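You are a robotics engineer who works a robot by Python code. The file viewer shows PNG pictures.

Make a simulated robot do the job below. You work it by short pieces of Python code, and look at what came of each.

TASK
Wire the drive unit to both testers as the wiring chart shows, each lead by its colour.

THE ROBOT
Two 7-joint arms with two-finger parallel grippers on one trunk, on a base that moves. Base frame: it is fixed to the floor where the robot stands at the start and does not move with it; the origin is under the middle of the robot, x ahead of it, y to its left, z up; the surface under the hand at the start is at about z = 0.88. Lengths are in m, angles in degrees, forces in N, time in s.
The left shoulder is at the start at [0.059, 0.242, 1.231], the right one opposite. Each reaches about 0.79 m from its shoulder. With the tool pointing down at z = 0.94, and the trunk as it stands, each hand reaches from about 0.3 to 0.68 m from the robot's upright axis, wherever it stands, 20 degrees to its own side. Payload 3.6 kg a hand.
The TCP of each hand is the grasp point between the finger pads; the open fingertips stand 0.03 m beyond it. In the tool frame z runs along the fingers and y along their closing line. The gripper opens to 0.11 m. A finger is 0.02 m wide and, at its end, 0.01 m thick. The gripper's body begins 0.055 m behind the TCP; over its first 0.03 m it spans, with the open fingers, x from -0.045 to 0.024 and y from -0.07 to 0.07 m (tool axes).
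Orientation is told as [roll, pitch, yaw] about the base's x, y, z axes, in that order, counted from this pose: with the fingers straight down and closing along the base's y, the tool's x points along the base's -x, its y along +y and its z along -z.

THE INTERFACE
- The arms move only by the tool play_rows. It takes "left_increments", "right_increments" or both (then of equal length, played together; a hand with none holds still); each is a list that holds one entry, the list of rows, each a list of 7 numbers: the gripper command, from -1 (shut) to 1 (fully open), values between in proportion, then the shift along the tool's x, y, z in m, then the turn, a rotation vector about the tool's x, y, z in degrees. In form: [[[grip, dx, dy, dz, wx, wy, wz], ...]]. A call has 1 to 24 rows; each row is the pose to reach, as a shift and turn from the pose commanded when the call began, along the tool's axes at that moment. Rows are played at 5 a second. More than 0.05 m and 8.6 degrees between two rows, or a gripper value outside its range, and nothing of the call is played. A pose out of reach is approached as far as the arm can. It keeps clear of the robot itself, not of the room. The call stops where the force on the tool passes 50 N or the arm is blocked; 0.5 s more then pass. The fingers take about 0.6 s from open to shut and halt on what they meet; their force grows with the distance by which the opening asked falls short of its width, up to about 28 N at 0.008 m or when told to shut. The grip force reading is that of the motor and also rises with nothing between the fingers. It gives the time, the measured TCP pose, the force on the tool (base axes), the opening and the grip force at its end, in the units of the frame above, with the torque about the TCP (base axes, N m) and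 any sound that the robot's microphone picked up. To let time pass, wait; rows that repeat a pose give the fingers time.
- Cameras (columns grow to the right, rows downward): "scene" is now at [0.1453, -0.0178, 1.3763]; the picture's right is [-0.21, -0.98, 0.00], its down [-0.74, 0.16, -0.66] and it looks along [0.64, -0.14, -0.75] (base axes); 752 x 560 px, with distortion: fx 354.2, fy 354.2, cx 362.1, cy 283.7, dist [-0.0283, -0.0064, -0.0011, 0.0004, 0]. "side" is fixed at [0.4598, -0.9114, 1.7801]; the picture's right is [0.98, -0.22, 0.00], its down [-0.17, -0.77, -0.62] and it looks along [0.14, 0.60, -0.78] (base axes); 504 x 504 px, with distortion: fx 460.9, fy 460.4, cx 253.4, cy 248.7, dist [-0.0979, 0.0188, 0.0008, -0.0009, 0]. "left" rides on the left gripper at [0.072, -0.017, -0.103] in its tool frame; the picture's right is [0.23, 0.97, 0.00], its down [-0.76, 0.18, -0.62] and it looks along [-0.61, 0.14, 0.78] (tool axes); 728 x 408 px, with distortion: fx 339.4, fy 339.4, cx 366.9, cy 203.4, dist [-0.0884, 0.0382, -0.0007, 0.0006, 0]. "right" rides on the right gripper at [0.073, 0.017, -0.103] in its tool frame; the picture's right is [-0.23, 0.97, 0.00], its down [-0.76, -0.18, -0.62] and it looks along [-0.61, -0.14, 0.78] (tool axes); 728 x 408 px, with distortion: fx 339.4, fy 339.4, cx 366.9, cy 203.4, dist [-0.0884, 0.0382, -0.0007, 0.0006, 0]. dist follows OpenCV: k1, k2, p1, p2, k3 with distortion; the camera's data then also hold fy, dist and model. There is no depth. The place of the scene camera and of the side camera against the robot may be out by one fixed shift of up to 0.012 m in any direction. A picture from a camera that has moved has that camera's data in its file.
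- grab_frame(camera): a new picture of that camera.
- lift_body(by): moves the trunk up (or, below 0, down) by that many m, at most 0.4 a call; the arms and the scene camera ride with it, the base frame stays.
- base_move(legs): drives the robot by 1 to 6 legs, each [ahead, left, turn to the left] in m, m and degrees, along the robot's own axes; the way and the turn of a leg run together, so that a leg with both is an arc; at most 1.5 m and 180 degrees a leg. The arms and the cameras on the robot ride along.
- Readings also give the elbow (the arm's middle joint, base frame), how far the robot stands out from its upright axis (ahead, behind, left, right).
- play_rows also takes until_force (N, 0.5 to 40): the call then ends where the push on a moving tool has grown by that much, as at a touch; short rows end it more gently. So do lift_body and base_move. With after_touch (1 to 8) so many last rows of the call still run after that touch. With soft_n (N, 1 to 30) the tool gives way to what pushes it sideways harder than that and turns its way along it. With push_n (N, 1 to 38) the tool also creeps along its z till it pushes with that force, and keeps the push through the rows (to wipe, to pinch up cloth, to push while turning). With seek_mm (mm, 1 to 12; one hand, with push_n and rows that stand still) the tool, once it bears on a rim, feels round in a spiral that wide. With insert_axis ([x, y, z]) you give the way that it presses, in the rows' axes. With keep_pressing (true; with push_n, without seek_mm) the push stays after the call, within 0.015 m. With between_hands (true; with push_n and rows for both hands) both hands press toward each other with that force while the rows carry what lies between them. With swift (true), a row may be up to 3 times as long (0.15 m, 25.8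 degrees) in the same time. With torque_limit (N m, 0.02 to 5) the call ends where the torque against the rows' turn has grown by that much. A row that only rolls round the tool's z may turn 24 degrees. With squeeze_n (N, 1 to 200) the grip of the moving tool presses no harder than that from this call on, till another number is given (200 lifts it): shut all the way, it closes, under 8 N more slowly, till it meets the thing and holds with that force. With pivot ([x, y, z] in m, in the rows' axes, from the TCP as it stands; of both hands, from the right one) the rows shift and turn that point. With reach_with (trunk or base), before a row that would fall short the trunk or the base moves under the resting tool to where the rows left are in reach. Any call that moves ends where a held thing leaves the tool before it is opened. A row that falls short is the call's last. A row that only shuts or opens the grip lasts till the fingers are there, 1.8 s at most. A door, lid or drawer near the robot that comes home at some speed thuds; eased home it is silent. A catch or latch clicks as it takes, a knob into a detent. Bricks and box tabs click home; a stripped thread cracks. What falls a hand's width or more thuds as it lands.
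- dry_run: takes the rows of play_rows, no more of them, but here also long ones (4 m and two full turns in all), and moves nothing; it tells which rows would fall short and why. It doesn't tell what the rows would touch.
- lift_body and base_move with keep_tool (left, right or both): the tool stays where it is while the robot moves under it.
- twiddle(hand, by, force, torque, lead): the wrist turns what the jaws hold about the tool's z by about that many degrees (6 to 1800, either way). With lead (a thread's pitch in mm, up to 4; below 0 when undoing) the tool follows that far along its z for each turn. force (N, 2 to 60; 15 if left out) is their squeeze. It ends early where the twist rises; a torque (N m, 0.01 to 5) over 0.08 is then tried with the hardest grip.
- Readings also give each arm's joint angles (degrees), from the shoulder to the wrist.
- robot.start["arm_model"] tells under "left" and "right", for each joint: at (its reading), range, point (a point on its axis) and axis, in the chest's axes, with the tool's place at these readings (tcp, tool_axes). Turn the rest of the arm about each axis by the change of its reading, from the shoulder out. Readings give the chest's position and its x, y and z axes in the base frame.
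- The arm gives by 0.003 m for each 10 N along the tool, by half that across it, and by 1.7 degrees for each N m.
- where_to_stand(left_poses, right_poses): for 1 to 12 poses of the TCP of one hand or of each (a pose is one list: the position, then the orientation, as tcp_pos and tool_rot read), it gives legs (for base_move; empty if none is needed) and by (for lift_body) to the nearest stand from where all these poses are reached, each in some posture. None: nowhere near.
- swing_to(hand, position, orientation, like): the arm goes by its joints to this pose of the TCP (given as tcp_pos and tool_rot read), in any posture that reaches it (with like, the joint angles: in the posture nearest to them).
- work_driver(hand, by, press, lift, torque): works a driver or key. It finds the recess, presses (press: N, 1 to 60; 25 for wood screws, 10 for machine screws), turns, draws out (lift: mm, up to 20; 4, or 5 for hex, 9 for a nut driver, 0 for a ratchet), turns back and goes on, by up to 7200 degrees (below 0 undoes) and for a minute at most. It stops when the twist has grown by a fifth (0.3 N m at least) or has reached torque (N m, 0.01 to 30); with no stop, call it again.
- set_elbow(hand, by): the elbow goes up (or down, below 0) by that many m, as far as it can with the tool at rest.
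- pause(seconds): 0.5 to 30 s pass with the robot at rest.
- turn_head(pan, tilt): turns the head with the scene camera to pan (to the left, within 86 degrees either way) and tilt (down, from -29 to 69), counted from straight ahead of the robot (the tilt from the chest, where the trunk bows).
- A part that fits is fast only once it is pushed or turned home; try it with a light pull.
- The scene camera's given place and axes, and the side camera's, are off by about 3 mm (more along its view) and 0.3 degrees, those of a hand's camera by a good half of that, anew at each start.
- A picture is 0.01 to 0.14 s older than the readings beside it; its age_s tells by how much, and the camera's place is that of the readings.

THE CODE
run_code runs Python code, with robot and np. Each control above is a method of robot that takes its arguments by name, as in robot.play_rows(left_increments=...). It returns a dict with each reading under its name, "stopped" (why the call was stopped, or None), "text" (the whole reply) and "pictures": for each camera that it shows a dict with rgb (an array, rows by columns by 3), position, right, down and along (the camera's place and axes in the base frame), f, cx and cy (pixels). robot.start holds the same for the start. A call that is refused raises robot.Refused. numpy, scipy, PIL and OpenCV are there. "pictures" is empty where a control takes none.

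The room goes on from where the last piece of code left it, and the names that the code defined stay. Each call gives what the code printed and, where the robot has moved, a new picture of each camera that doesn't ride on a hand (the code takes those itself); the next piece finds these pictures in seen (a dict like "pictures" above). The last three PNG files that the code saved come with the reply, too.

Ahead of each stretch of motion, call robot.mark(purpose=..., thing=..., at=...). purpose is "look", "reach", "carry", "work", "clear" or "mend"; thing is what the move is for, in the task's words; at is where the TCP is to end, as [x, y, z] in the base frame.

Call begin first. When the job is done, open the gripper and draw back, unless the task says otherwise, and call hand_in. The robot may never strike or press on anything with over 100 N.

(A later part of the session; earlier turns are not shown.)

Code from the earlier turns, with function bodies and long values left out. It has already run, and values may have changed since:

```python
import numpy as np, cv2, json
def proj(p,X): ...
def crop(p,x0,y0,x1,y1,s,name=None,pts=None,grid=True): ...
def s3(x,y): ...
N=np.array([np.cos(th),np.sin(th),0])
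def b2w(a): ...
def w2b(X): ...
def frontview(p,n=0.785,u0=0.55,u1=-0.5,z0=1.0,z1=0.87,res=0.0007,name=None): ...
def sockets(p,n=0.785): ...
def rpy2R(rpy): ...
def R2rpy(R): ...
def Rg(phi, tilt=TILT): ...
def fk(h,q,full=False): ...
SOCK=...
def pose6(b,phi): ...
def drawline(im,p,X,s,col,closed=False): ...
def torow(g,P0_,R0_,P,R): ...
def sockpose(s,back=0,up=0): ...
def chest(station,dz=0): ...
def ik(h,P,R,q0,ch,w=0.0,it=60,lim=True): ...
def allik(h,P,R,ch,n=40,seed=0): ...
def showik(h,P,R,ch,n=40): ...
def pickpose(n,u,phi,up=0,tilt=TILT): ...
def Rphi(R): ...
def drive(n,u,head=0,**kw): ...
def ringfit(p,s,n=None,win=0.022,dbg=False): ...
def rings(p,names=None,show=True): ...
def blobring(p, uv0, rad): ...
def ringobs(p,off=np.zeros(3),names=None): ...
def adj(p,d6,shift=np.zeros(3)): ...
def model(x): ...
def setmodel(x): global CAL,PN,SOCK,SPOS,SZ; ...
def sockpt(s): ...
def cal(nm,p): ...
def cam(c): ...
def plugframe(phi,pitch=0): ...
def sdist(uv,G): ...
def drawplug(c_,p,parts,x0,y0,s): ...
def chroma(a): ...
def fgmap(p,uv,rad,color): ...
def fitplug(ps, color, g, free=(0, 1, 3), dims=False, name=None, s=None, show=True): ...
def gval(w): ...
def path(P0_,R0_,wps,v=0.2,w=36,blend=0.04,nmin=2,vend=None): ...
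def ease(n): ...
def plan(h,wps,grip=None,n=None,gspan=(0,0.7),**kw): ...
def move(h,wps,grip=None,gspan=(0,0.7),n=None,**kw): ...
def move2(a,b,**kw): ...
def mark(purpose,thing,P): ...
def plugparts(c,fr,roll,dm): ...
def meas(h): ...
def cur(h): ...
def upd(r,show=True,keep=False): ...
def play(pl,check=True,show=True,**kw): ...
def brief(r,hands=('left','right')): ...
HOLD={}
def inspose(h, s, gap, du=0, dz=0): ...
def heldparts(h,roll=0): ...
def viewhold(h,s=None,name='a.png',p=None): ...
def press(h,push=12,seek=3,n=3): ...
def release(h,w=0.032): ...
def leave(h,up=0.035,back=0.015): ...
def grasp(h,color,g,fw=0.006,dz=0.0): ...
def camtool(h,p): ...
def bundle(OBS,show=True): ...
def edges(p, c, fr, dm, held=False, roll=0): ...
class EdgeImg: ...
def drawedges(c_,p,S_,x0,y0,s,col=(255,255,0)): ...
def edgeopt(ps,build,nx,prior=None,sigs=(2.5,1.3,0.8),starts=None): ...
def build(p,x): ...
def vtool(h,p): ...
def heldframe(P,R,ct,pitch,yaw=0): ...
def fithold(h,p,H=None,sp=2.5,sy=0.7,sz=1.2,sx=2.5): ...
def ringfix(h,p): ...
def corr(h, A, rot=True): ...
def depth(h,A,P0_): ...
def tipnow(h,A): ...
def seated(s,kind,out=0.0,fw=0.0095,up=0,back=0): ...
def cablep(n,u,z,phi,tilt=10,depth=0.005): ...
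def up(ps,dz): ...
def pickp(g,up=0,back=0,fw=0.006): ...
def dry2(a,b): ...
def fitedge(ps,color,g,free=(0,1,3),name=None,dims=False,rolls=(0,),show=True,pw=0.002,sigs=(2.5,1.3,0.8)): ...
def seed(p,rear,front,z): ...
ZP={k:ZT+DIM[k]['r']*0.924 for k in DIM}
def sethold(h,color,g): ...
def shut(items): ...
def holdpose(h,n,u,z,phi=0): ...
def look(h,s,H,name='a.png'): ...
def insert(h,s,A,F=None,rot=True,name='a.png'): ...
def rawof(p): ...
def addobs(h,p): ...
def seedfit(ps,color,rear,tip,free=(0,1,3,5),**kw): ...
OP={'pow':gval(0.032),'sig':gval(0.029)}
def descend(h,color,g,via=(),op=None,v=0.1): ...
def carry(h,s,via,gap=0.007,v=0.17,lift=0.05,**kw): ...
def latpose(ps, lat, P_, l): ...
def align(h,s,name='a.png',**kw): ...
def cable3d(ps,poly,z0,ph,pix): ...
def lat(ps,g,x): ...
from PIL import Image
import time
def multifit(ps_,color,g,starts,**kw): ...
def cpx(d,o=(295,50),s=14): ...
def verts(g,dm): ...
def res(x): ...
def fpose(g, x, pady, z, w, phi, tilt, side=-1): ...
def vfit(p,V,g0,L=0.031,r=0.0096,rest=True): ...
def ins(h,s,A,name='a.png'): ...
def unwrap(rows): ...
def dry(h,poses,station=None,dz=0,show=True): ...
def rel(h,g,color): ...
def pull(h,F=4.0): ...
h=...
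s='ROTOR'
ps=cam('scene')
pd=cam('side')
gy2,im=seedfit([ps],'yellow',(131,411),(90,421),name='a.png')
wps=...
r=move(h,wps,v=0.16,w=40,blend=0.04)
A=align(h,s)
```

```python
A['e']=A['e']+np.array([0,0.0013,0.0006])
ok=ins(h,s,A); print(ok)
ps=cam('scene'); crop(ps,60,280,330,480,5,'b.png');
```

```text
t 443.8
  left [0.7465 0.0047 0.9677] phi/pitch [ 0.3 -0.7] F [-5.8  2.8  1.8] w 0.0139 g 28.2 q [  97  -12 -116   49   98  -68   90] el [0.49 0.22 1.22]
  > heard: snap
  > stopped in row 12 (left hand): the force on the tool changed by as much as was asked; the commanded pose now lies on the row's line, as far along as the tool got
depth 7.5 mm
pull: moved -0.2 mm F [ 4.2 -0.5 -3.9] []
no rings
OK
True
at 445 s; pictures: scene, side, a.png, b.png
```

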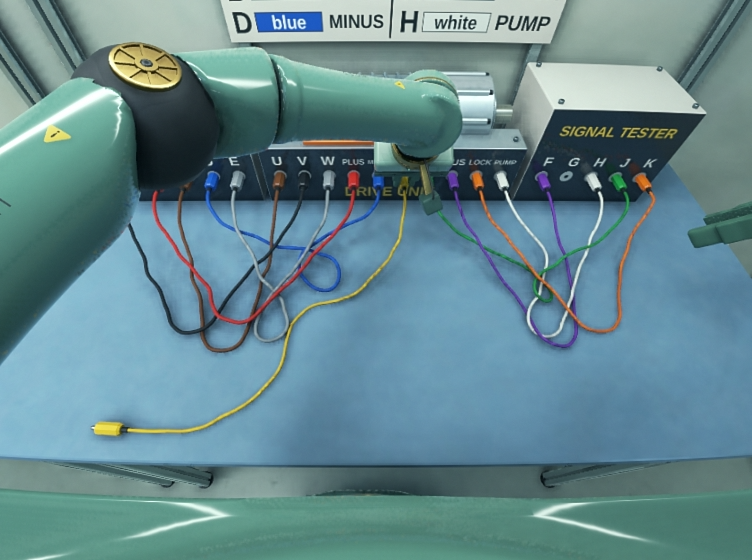

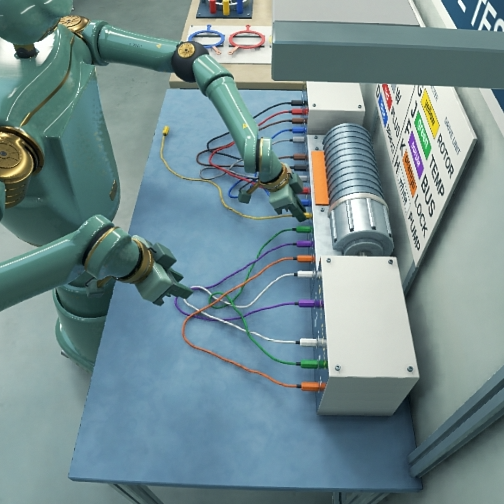

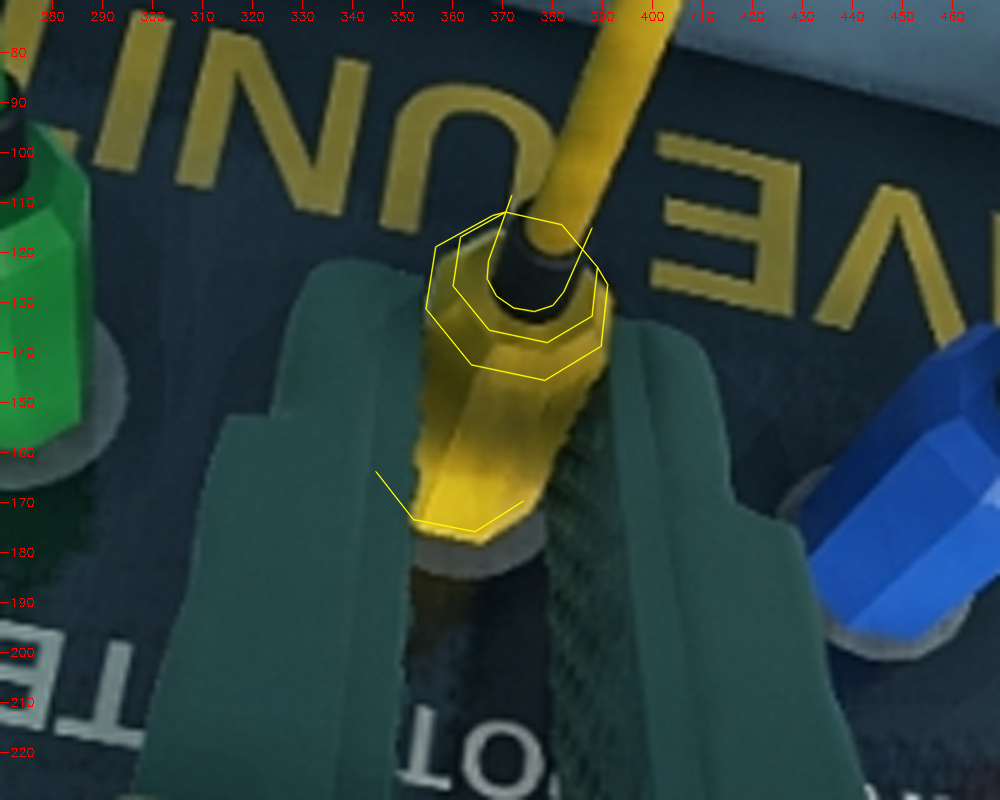

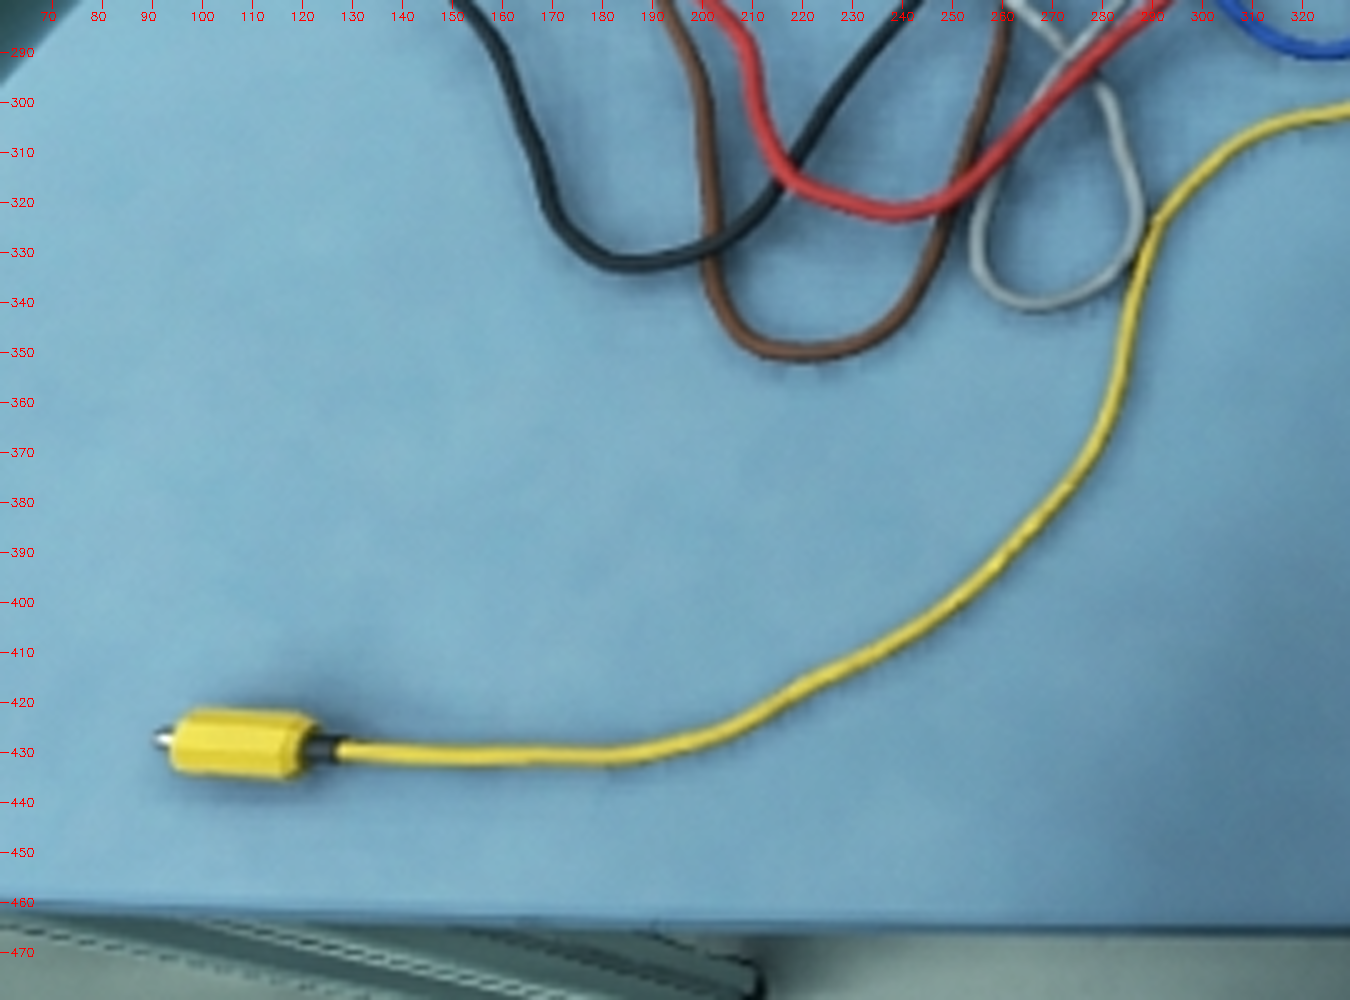

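```python
gy2,im=seedfit([ps],'yellow',(127,429),(89,427),name='a.png'); g=gy2.copy(); g[5]=0
rest=(b2w([0.52,0.52,1.12]),Rg(0))
mark('clear','yellow lead',rest[0]); release('left',0.028); HOLD.pop('left',None)
r=move('left',[leave('left',.055,.03),(b2w([0.62,0.22,1.10]),Rg(0)),rest],v=0.24,w=40,grip=gval(0.07),gspan=(0.3,0.9))
for st_ in [None,(0.13,0.14),(0.13,0.18),(0.13,0.22)]:
    print(st_,dry('right',[(b2w([0.46,0.1,1.05]),Rg(65)),pickp(g,0.05,0.02),pickp(g)],station=st_,show=False)[:170])
    print('   G',dry('right',[seated('G','sig',out=0.06,up=0.03),seated('G','sig',out=-0.003)],station=st_,show=False)[:160])
```

```text
seed [ 0.3548  0.4053  0.8874 88.7767  0.      0.    ]
yellow edge [ 0.3545  0.4028  0.8874 88.4855  0.     -5.8304] score 1.13 
t 449.9
  left [0.5206 0.5227 1.1161] phi/pitch [-0.3  0.7] F [-0.3  0.9  0. ] w 0.0696 g 0.0 q [ 139  102 -116  127  108  -96   56] el [0.17 0.63 1.19]
None right hand would fall short: row 1, 2, 3 (row 1: joint 4 at its end (1 is at the shoulder); short by 0.242 m and 18.0 degrees; no clear posture reaches the last pose from
   G every row is in reach
(0.13, 0.14) right hand would fall short: row 1, 2 (row 1: joint 4 at its end (1 is at the shoulder); short by 0.182 m and 16.0 degrees; another posture of the arm reaches the last po
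   G every row is in reach
(0.13, 0.18) right hand would fall short: row 1, 2, 3 (row 1: joint 4 at its end (1 is at the shoulder); short by 0.143 m and 14.0 degrees; another posture of the arm reaches the last
   G every row is in reach
(0.13, 0.22) right hand would fall short: row 1, 2, 3 (row 1: joint 4 at its end (1 is at the shoulder); short by 0.101 m and 11.0 degrees; the last pose is in reach with the trunk mo
   G every row is in reach
at 450 s; pictures: scene, side, a.png
```

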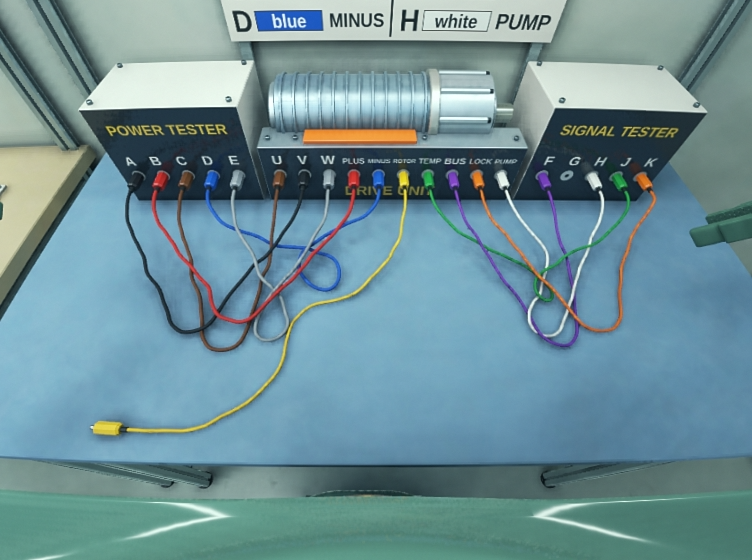

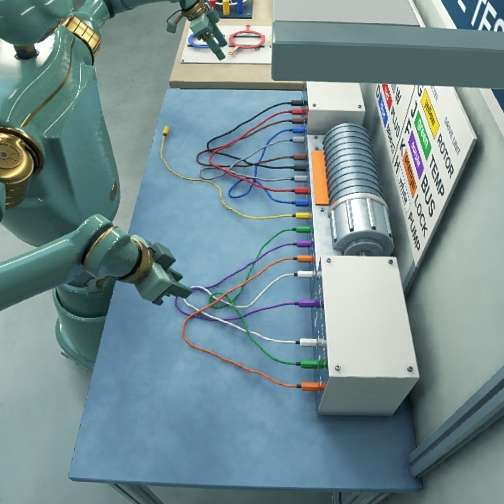

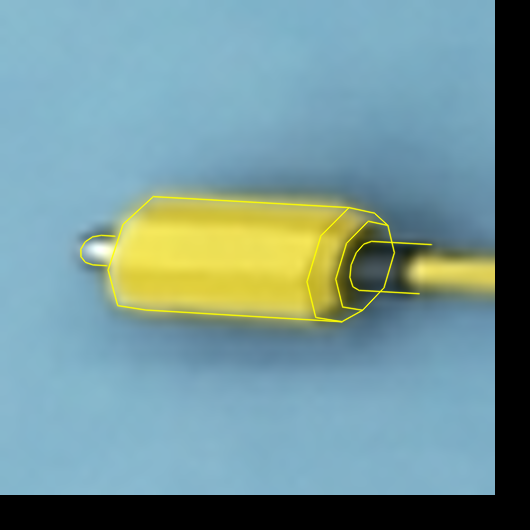

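```python
for st_ in [(0.127,0.068),(0.12,0.14),(0.12,0.18),(0.12,0.22),(0.09,0.18)]:
    ub=st_[1]
    wps=[(b2w([0.56,ub-0.22,1.04]),Rg(50)),(b2w([0.52,ub+0.02,1.0]),Rg(72)),(b2w([0.42,0.32,0.98]),Rg(85)),pickp(g,0.05,0.02),pickp(g)]
    print(st_,dry('right',wps,station=st_,show=False)[:230])
    print('   G',dry('right',[seated('G','sig',out=0.06,up=0.03),seated('G','sig',out=-0.003)],station=st_,show=False)[:160])
```

```text
(0.127, 0.068) right hand would fall short: row 4, 5 (row 4: joint 2 at its end (1 is at the shoulder); short by 0.023 m and 1.0 degrees; no clear posture reaches the last pose from here; it does with the base 0.0 m ahead and 0.1 to the left; it
   G every row is in reach
(0.12, 0.14) every row is in reach
   G every row is in reach
(0.12, 0.18) every row is in reach
   G every row is in reach
(0.12, 0.22) right hand would fall short: row 4 (row 4: the arm would meet the robot's body; short by 0.011 m and 0.0 degrees; another posture of the arm reaches the last pose; with reach_with the robot looks for a place from which the rows ar
   G every row is in reach
(0.09, 0.18) every row is in reach
   G every row is in reach
at 450 s; pictures: scene, side
```

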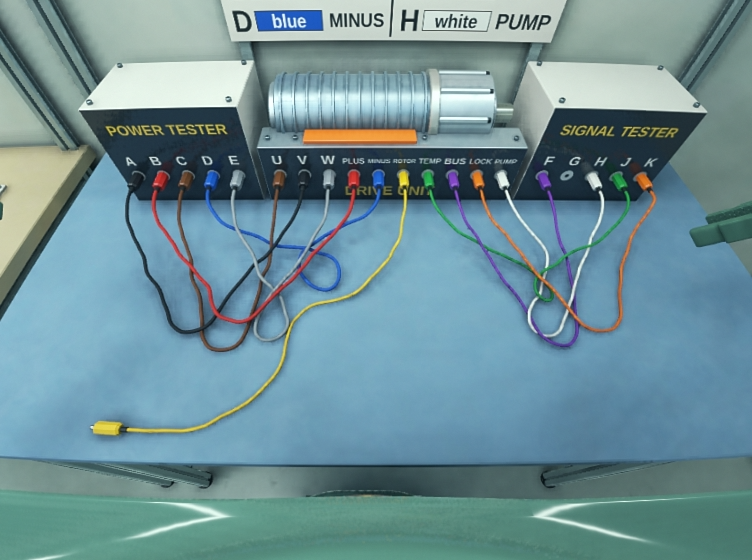

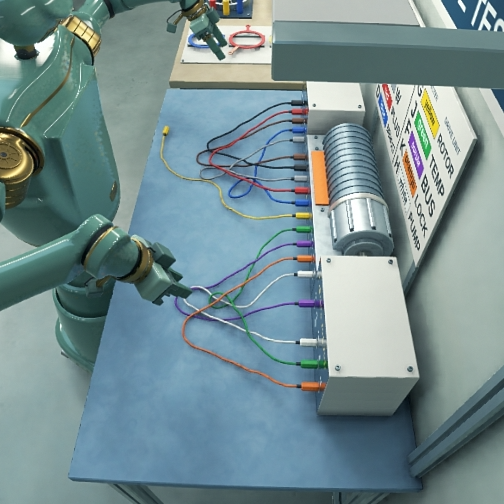

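```python
h='right'; mark('reach','yellow lead',pickp(g)[0])
r=drive(0.11,0.15); ub=0.15
wps=[(b2w([0.55,ub-0.21,1.04]),Rg(50)),(b2w([0.51,ub+0.02,1.0]),Rg(72)),(b2w([0.42,0.32,0.98]),Rg(85)),pickp(g,0.05,0.02)]
t=dry(h,wps+[pickp(g)])
if 'every' in t:
    r=move(h,wps,v=0.22,w=40,grip=OP['sig'],blend=0.06)
    p=cam(h); ps=cam('scene')
    g,im=multifit([p],'yellow',g,[(0,0,0,0,0,ro) for ro in(0,20,-20)],free=(0,1,3,4,5),sigs=(4,2,1)); Image.fromarray(im).save('a.png')
```

```text
t 451.6
  left [0.5056 0.6025 1.1153] phi/pitch [-0.3  0.6] F [ 0.1  0.3 -0.7] w 0.0696 g 0.0 q [ 139  102 -116  127  108  -96   56] el [0.15 0.71 1.19]
  right [ 0.4909 -0.2255  1.1013] phi/pitch [34.4  0. ] F [0.7 0.1 0.1] w 0.0276 g 0.0 q [ 66 100 -55 129 119 -72  15] el [ 0.15 -0.4   1.25]
  base [0.1094 0.1537] 0.1
every row is in reach
t 455.4
  right [0.3546 0.3695 0.9632] phi/pitch [88.5 -0.4] F [ 0.1 -0.2  0.8] w 0.0276 g 0.0 q [ 63 -11 -87 103  77 -92  48] el [0.42 0.   1.07]
yellow edge [ 0.3529  0.402   0.8874 88.0314 -0.5596  0.7181] score 1.16
yellow edge [ 0.3529  0.4021  0.8874 88.0689 -0.2932 45.7413] score 1.15
yellow edge [ 0.3529  0.4021  0.8874 88.072  -0.2552  1.3107] score 1.15
at 455 s; pictures: scene, side, a.png
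```

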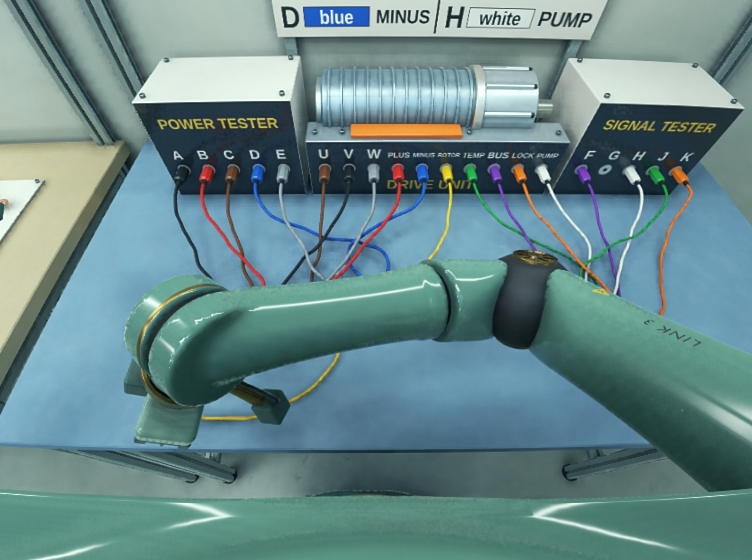

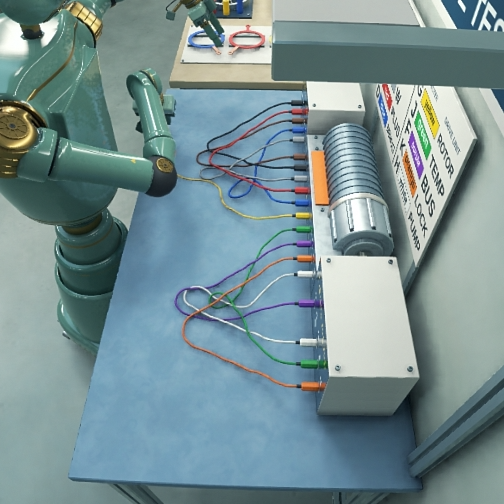

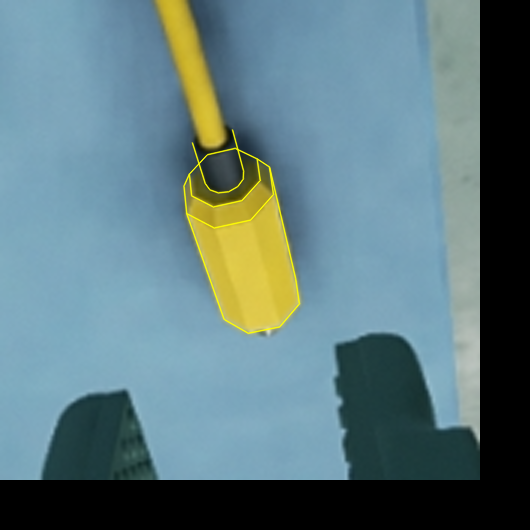

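```python
g=np.array([0.3529,0.4021,ZP['sig'],88,0,0])
descend(h,'yellow',g)
p=cam(h); g3,im=multifit([p],'yellow',g,[(0,0,0,0,0,0)],free=(0,1,3,5),sigs=(3,2,1)); rel(h,g3,'yellow')
shut([(h,'yellow',g3)])
s='G'
via=[(0.42,0.34,0.99,76),(0.54,0.13,1.04,48),(0.61,-0.12,1.05,20),(0.665,-0.27,1.0,3)]
t=dry(h,[up(cur(h),0.05)]+[holdpose(h,*x) for x in via]+[inspose(h,s,0.008),inspose(h,s,-0.015)])
if 'every' in t:
    carry(h,s,via,gap=0.008,w=40,v=0.18)
    A=align(h,s)
```

```text
yellow edge [ 0.3535  0.4035  0.8874 87.8528  0.     -3.6225] score 1.01
corner x,y,z mm [-6.7  1.2  0.7] front clearance 5.7 dphi 0.1 dpitch 0.1
t 458.7
  right [0.3524 0.3901 0.9114] phi/pitch [88.1  0.1] F [-0.6 -0.1  0.8] w 0.0138 g 28.4 q [ 58 -13 -91  95  68 -85  42] el [0.4  0.01 1.04]
right hold fwd/up 0.0134 -0.024
every row is in reach
t 465.1
  right [ 0.7296 -0.2912  0.9653] phi/pitch [0.2 0.2] F [-0.1  0.5  0. ] w 0.0138 g 28.1 q [ 64  54 -55  73  83 -73  34] el [ 0.35 -0.32  1.13]
no rings
held: fwd 0.0079 up -0.0239 lat -0.0000 pitch 0.1 yaw -0.1 score 1.10
socket - tip [gap,u,z] mm [ 9.6 -0.1  1.1] plug yaw/pitch [0.1 0.4]
at 465 s; pictures: scene, side, a.png
```

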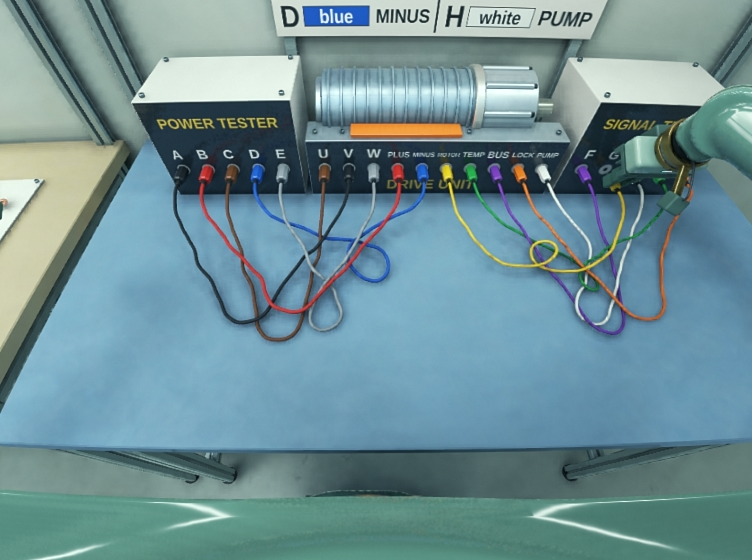

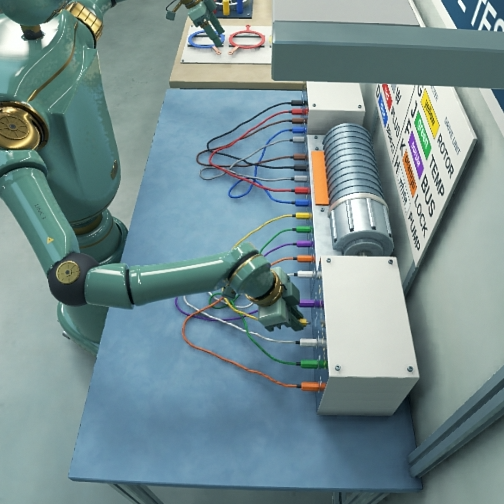

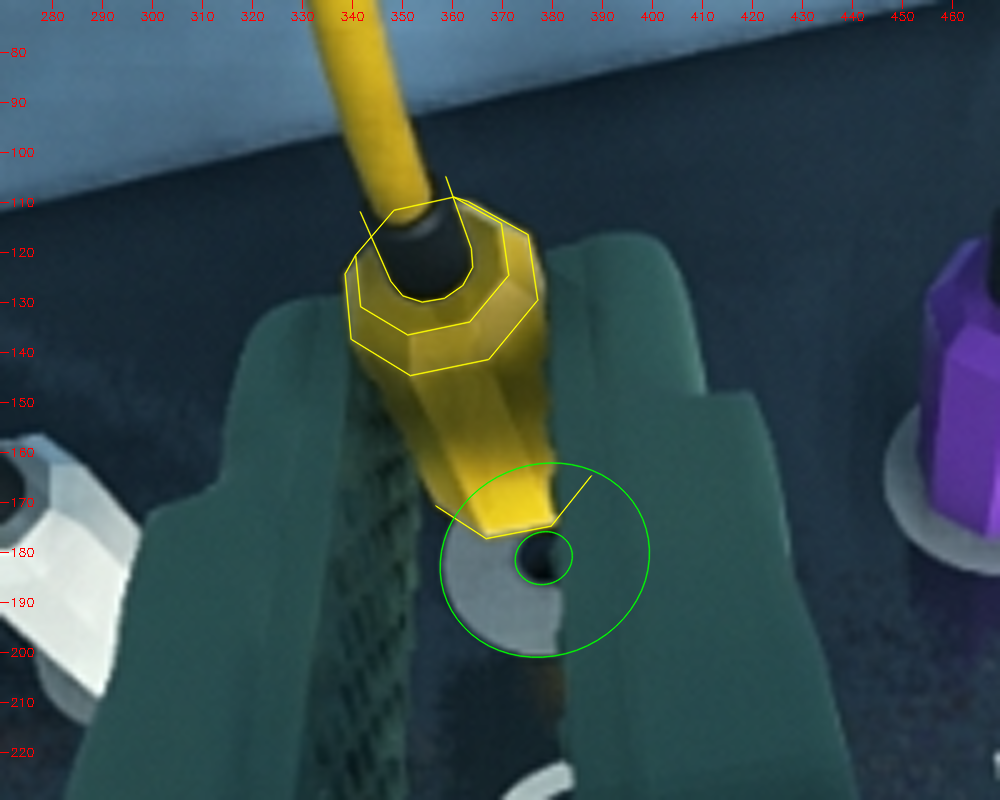

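```python
A['e']=A['e']+np.array([0,0.0002,-0.0002])
ok=ins(h,s,A); print(ok)
```

```text
t 468.3
  right [ 0.7486 -0.2901  0.9666] phi/pitch [ 0.5 -0.7] F [-8.5 -0.2  0.8] w 0.0138 g 28.2 q [ 66  50 -55  65  84 -75  31] el [ 0.37 -0.31  1.13]
  > heard: snap
  > stopped in row 13 (right hand): the force on the tool changed by as much as was asked; the commanded pose now lies on the row's line, as far along as the tool got
depth 8.9 mm
pull: moved -0.5 mm F [ 6.7 -1.6 -1.3] []
no rings
OK
True
at 469 s; pictures: scene, side, a.png
```

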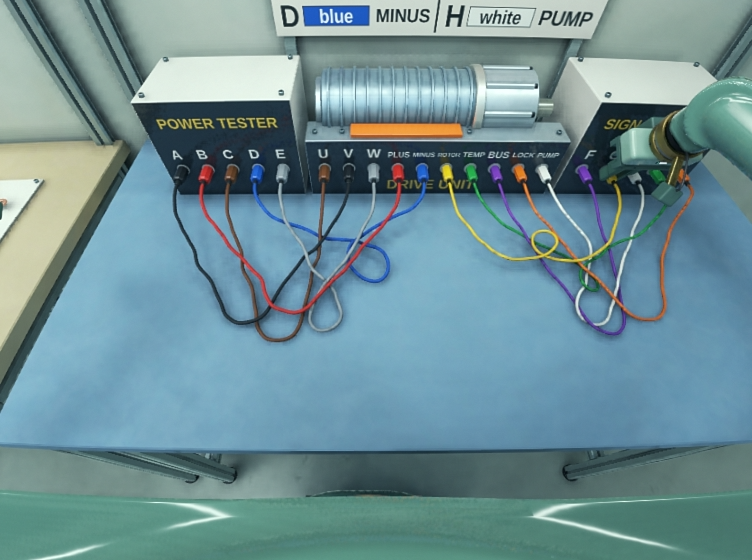

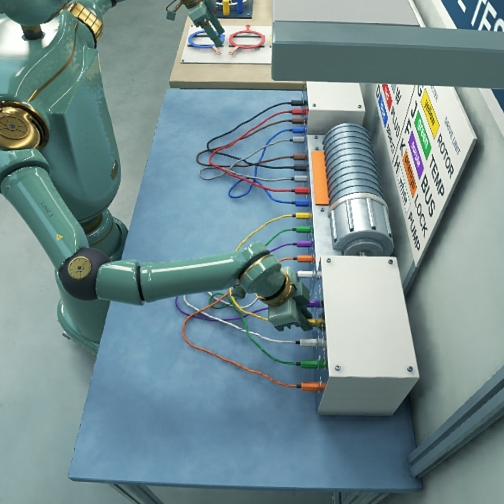

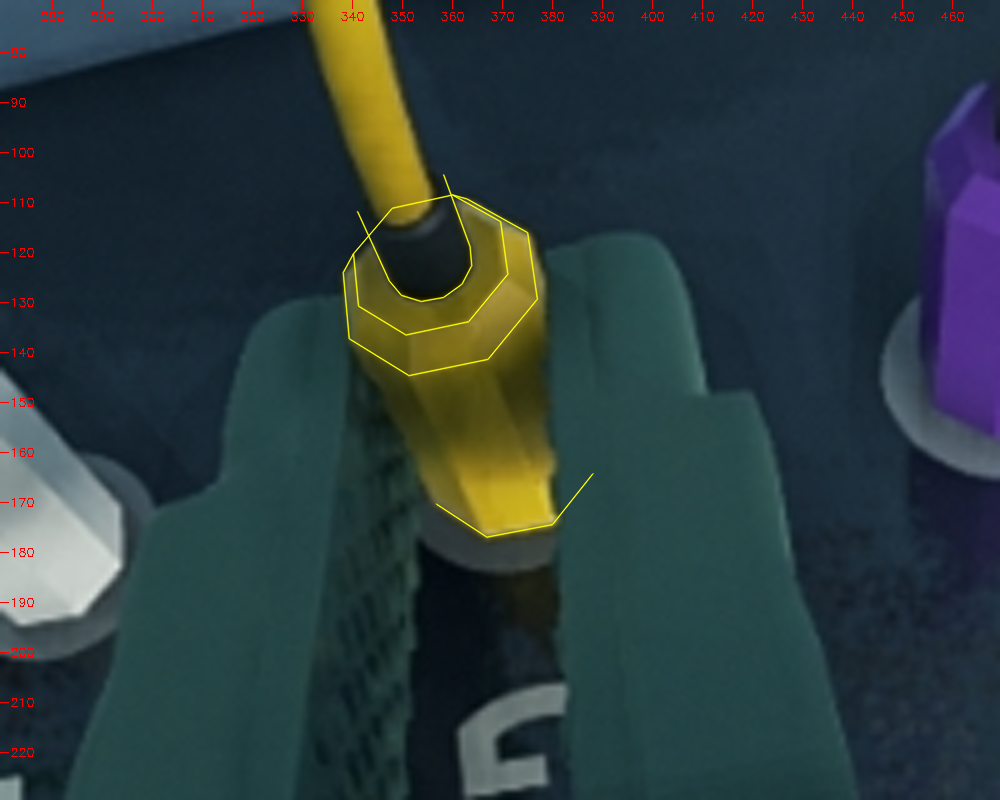

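```python
rw=(b2w([0.52,-0.33,1.13]),Rg(0))
mark('clear','yellow lead',rw[0]); release('right',0.028); HOLD.pop('right',None)
r=move('right',[leave('right',.06,.03),rw],v=0.22,w=40,grip=gval(0.07),gspan=(0.4,0.95))
time.sleep(1)
ps=cam('scene'); pd=cam('side')
a=crop(ps,150,135,440,215,5,grid=False); b=crop(ps,425,135,715,215,5,grid=False)
Image.fromarray(np.vstack([a,b[:,:a.shape[1]]])).save('a.png')
im=crop(pd,270,90,335,400,5,grid=False).copy()
for s_ in SOCK:
    for dn,col in((0,(255,255,0)),(0.033,(0,255,255))):
        uv=proj(pd,sockpt(s_)-N*dn)[0]; cv2.circle(im,(int((uv[0]-270+.5)*5),int((uv[1]-90+.5)*5)),2,col,-1)
Image.fromarray(np.rot90(im).copy()).save('b.png')
st0=robot.start['pictures']; print(list(st0))
pr=cam('right'); pl=cam('left'); Image.fromarray(np.vstack([pr['rgb'][::-1,::-1],pl['rgb'][::-1,::-1]])).resize((1092,1224)).save('c.png')
```

```text
t 472.8
  right [ 0.52   -0.3282  1.1285] phi/pitch [-0.4  0.4] F [-0.1  0.6  1.1] w 0.0692 g 0.0 q [ 63 102 -49 119 111 -78  44] el [ 0.14 -0.4   1.27]
['scene', 'right', 'left', 'side']
at 473 s; pictures: scene, side, a.png, b.png, c.png
```

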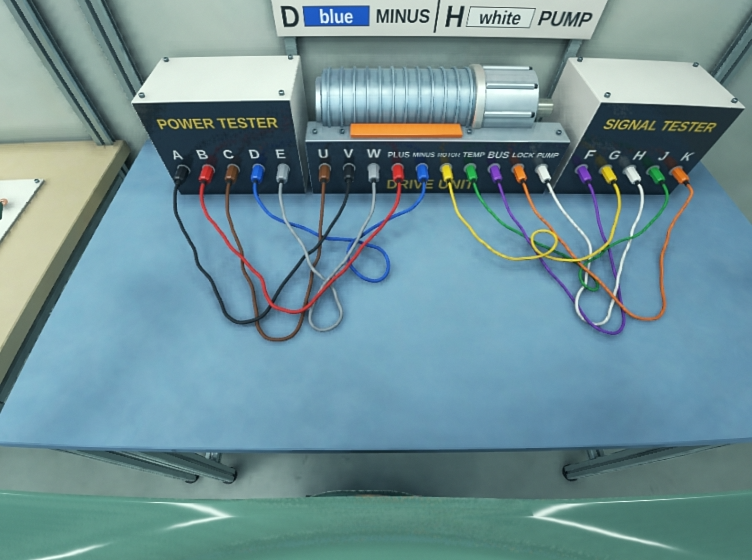

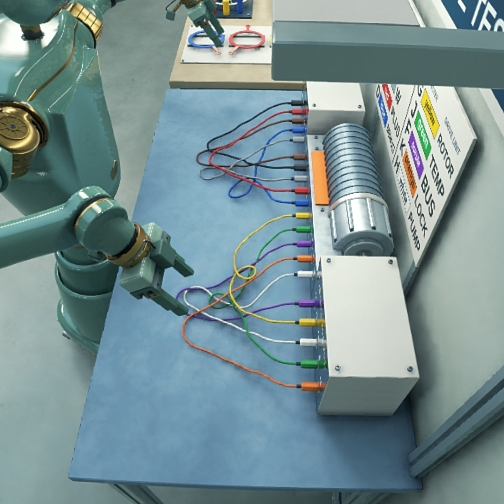

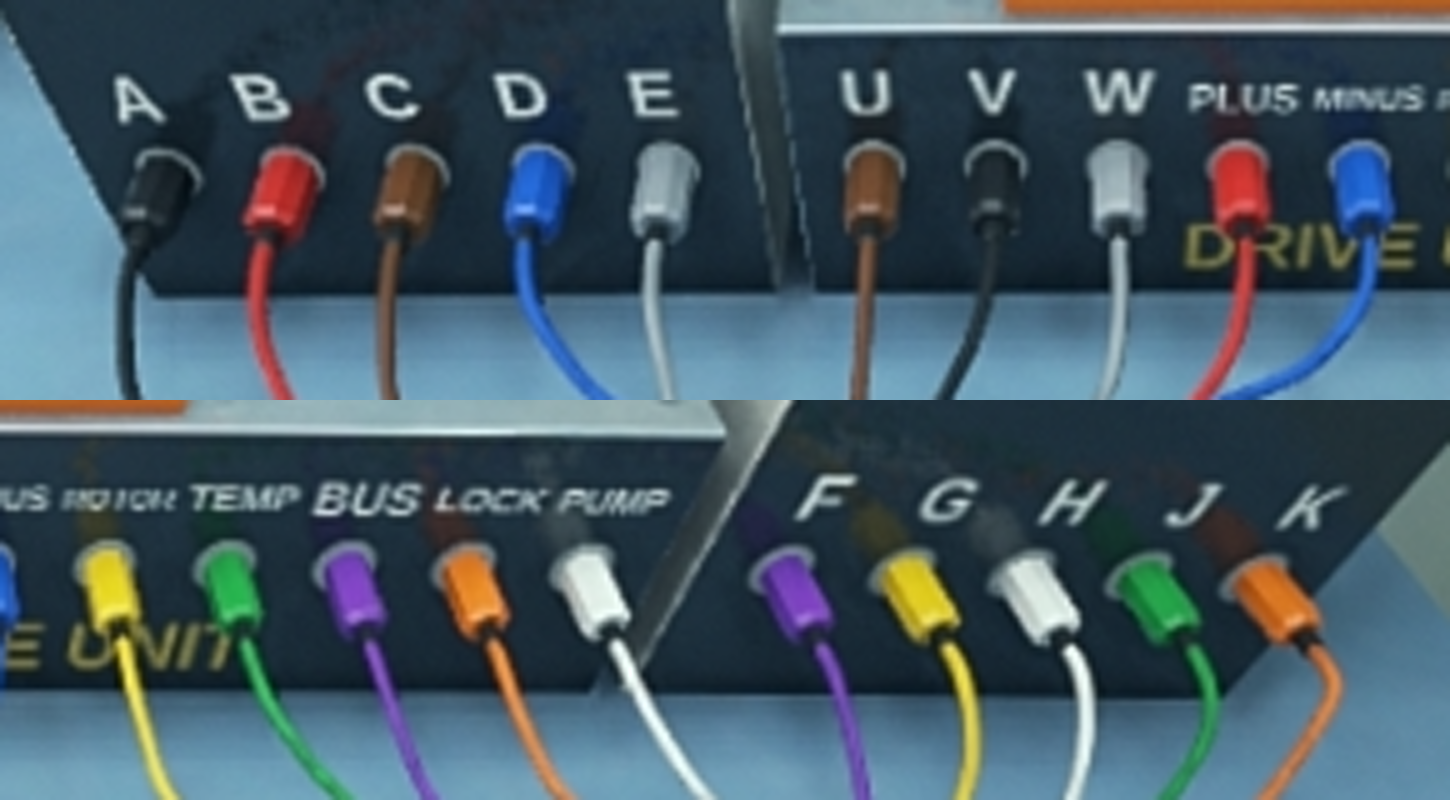

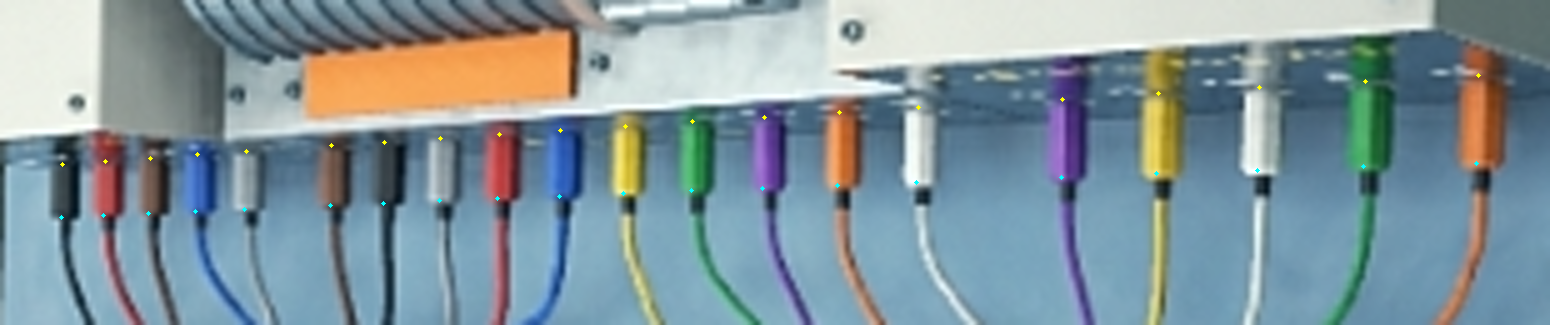

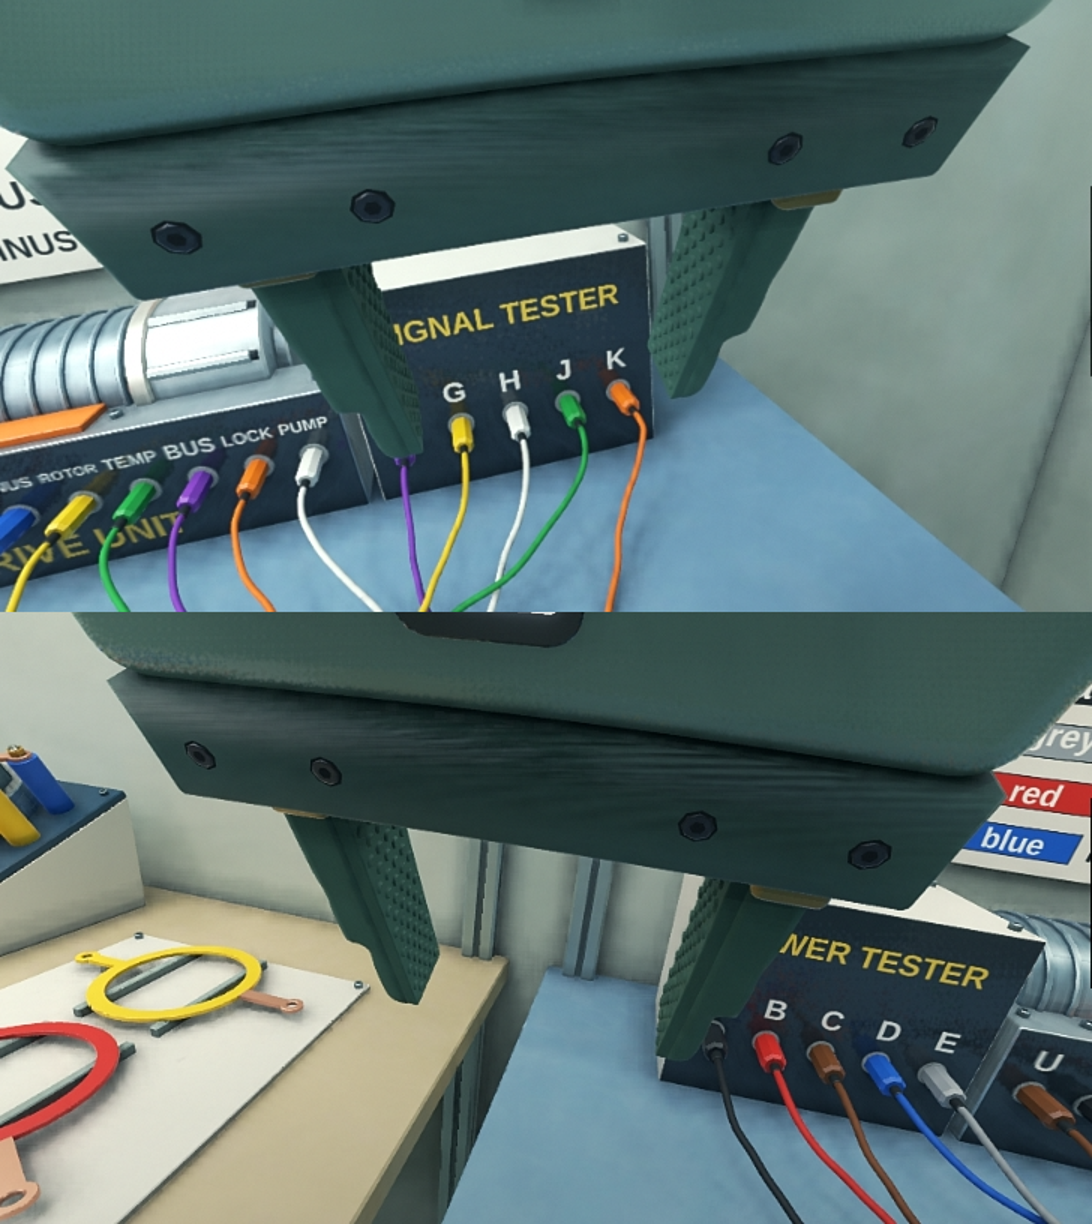

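```python
import cv2
im=pd['rgb']; crop(pd,360,70,490,310,5,'a.png')
src=np.float32([[432,85],[476,140],[410,292],[380,140]])
Image.fromarray(np.rot90(np.array(Image.open('a.png')))).save('a.png')
```

```text
at 473 s; pictures: a.png
```

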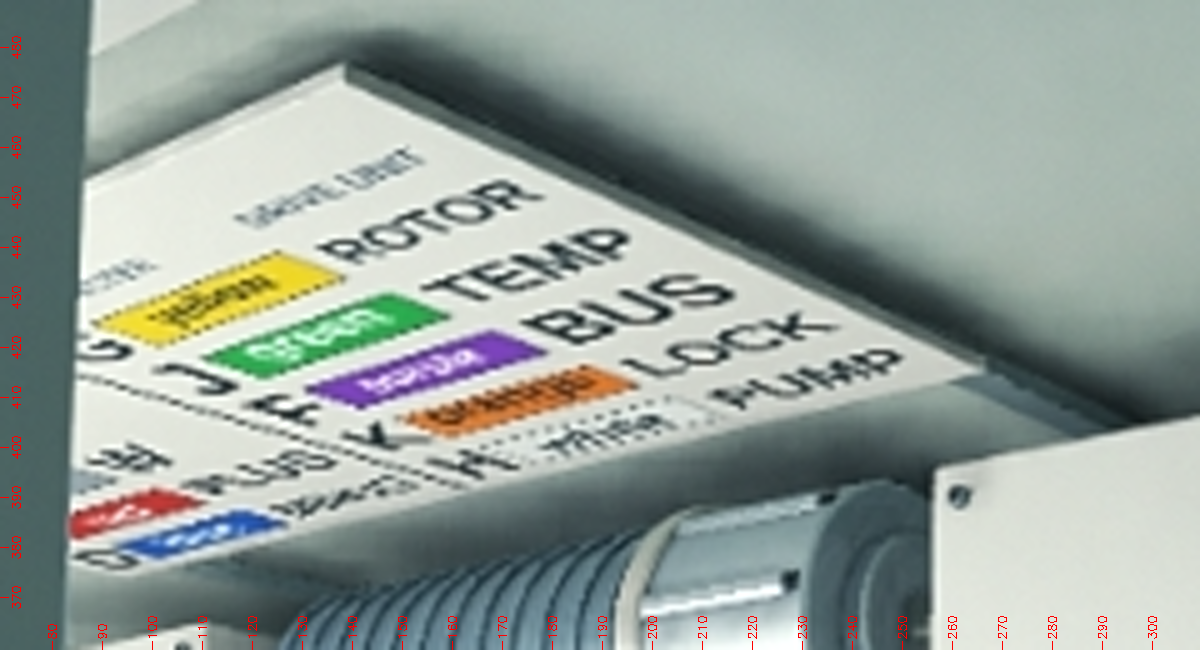

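Request:
hand_in()

```text
Handed in.
```

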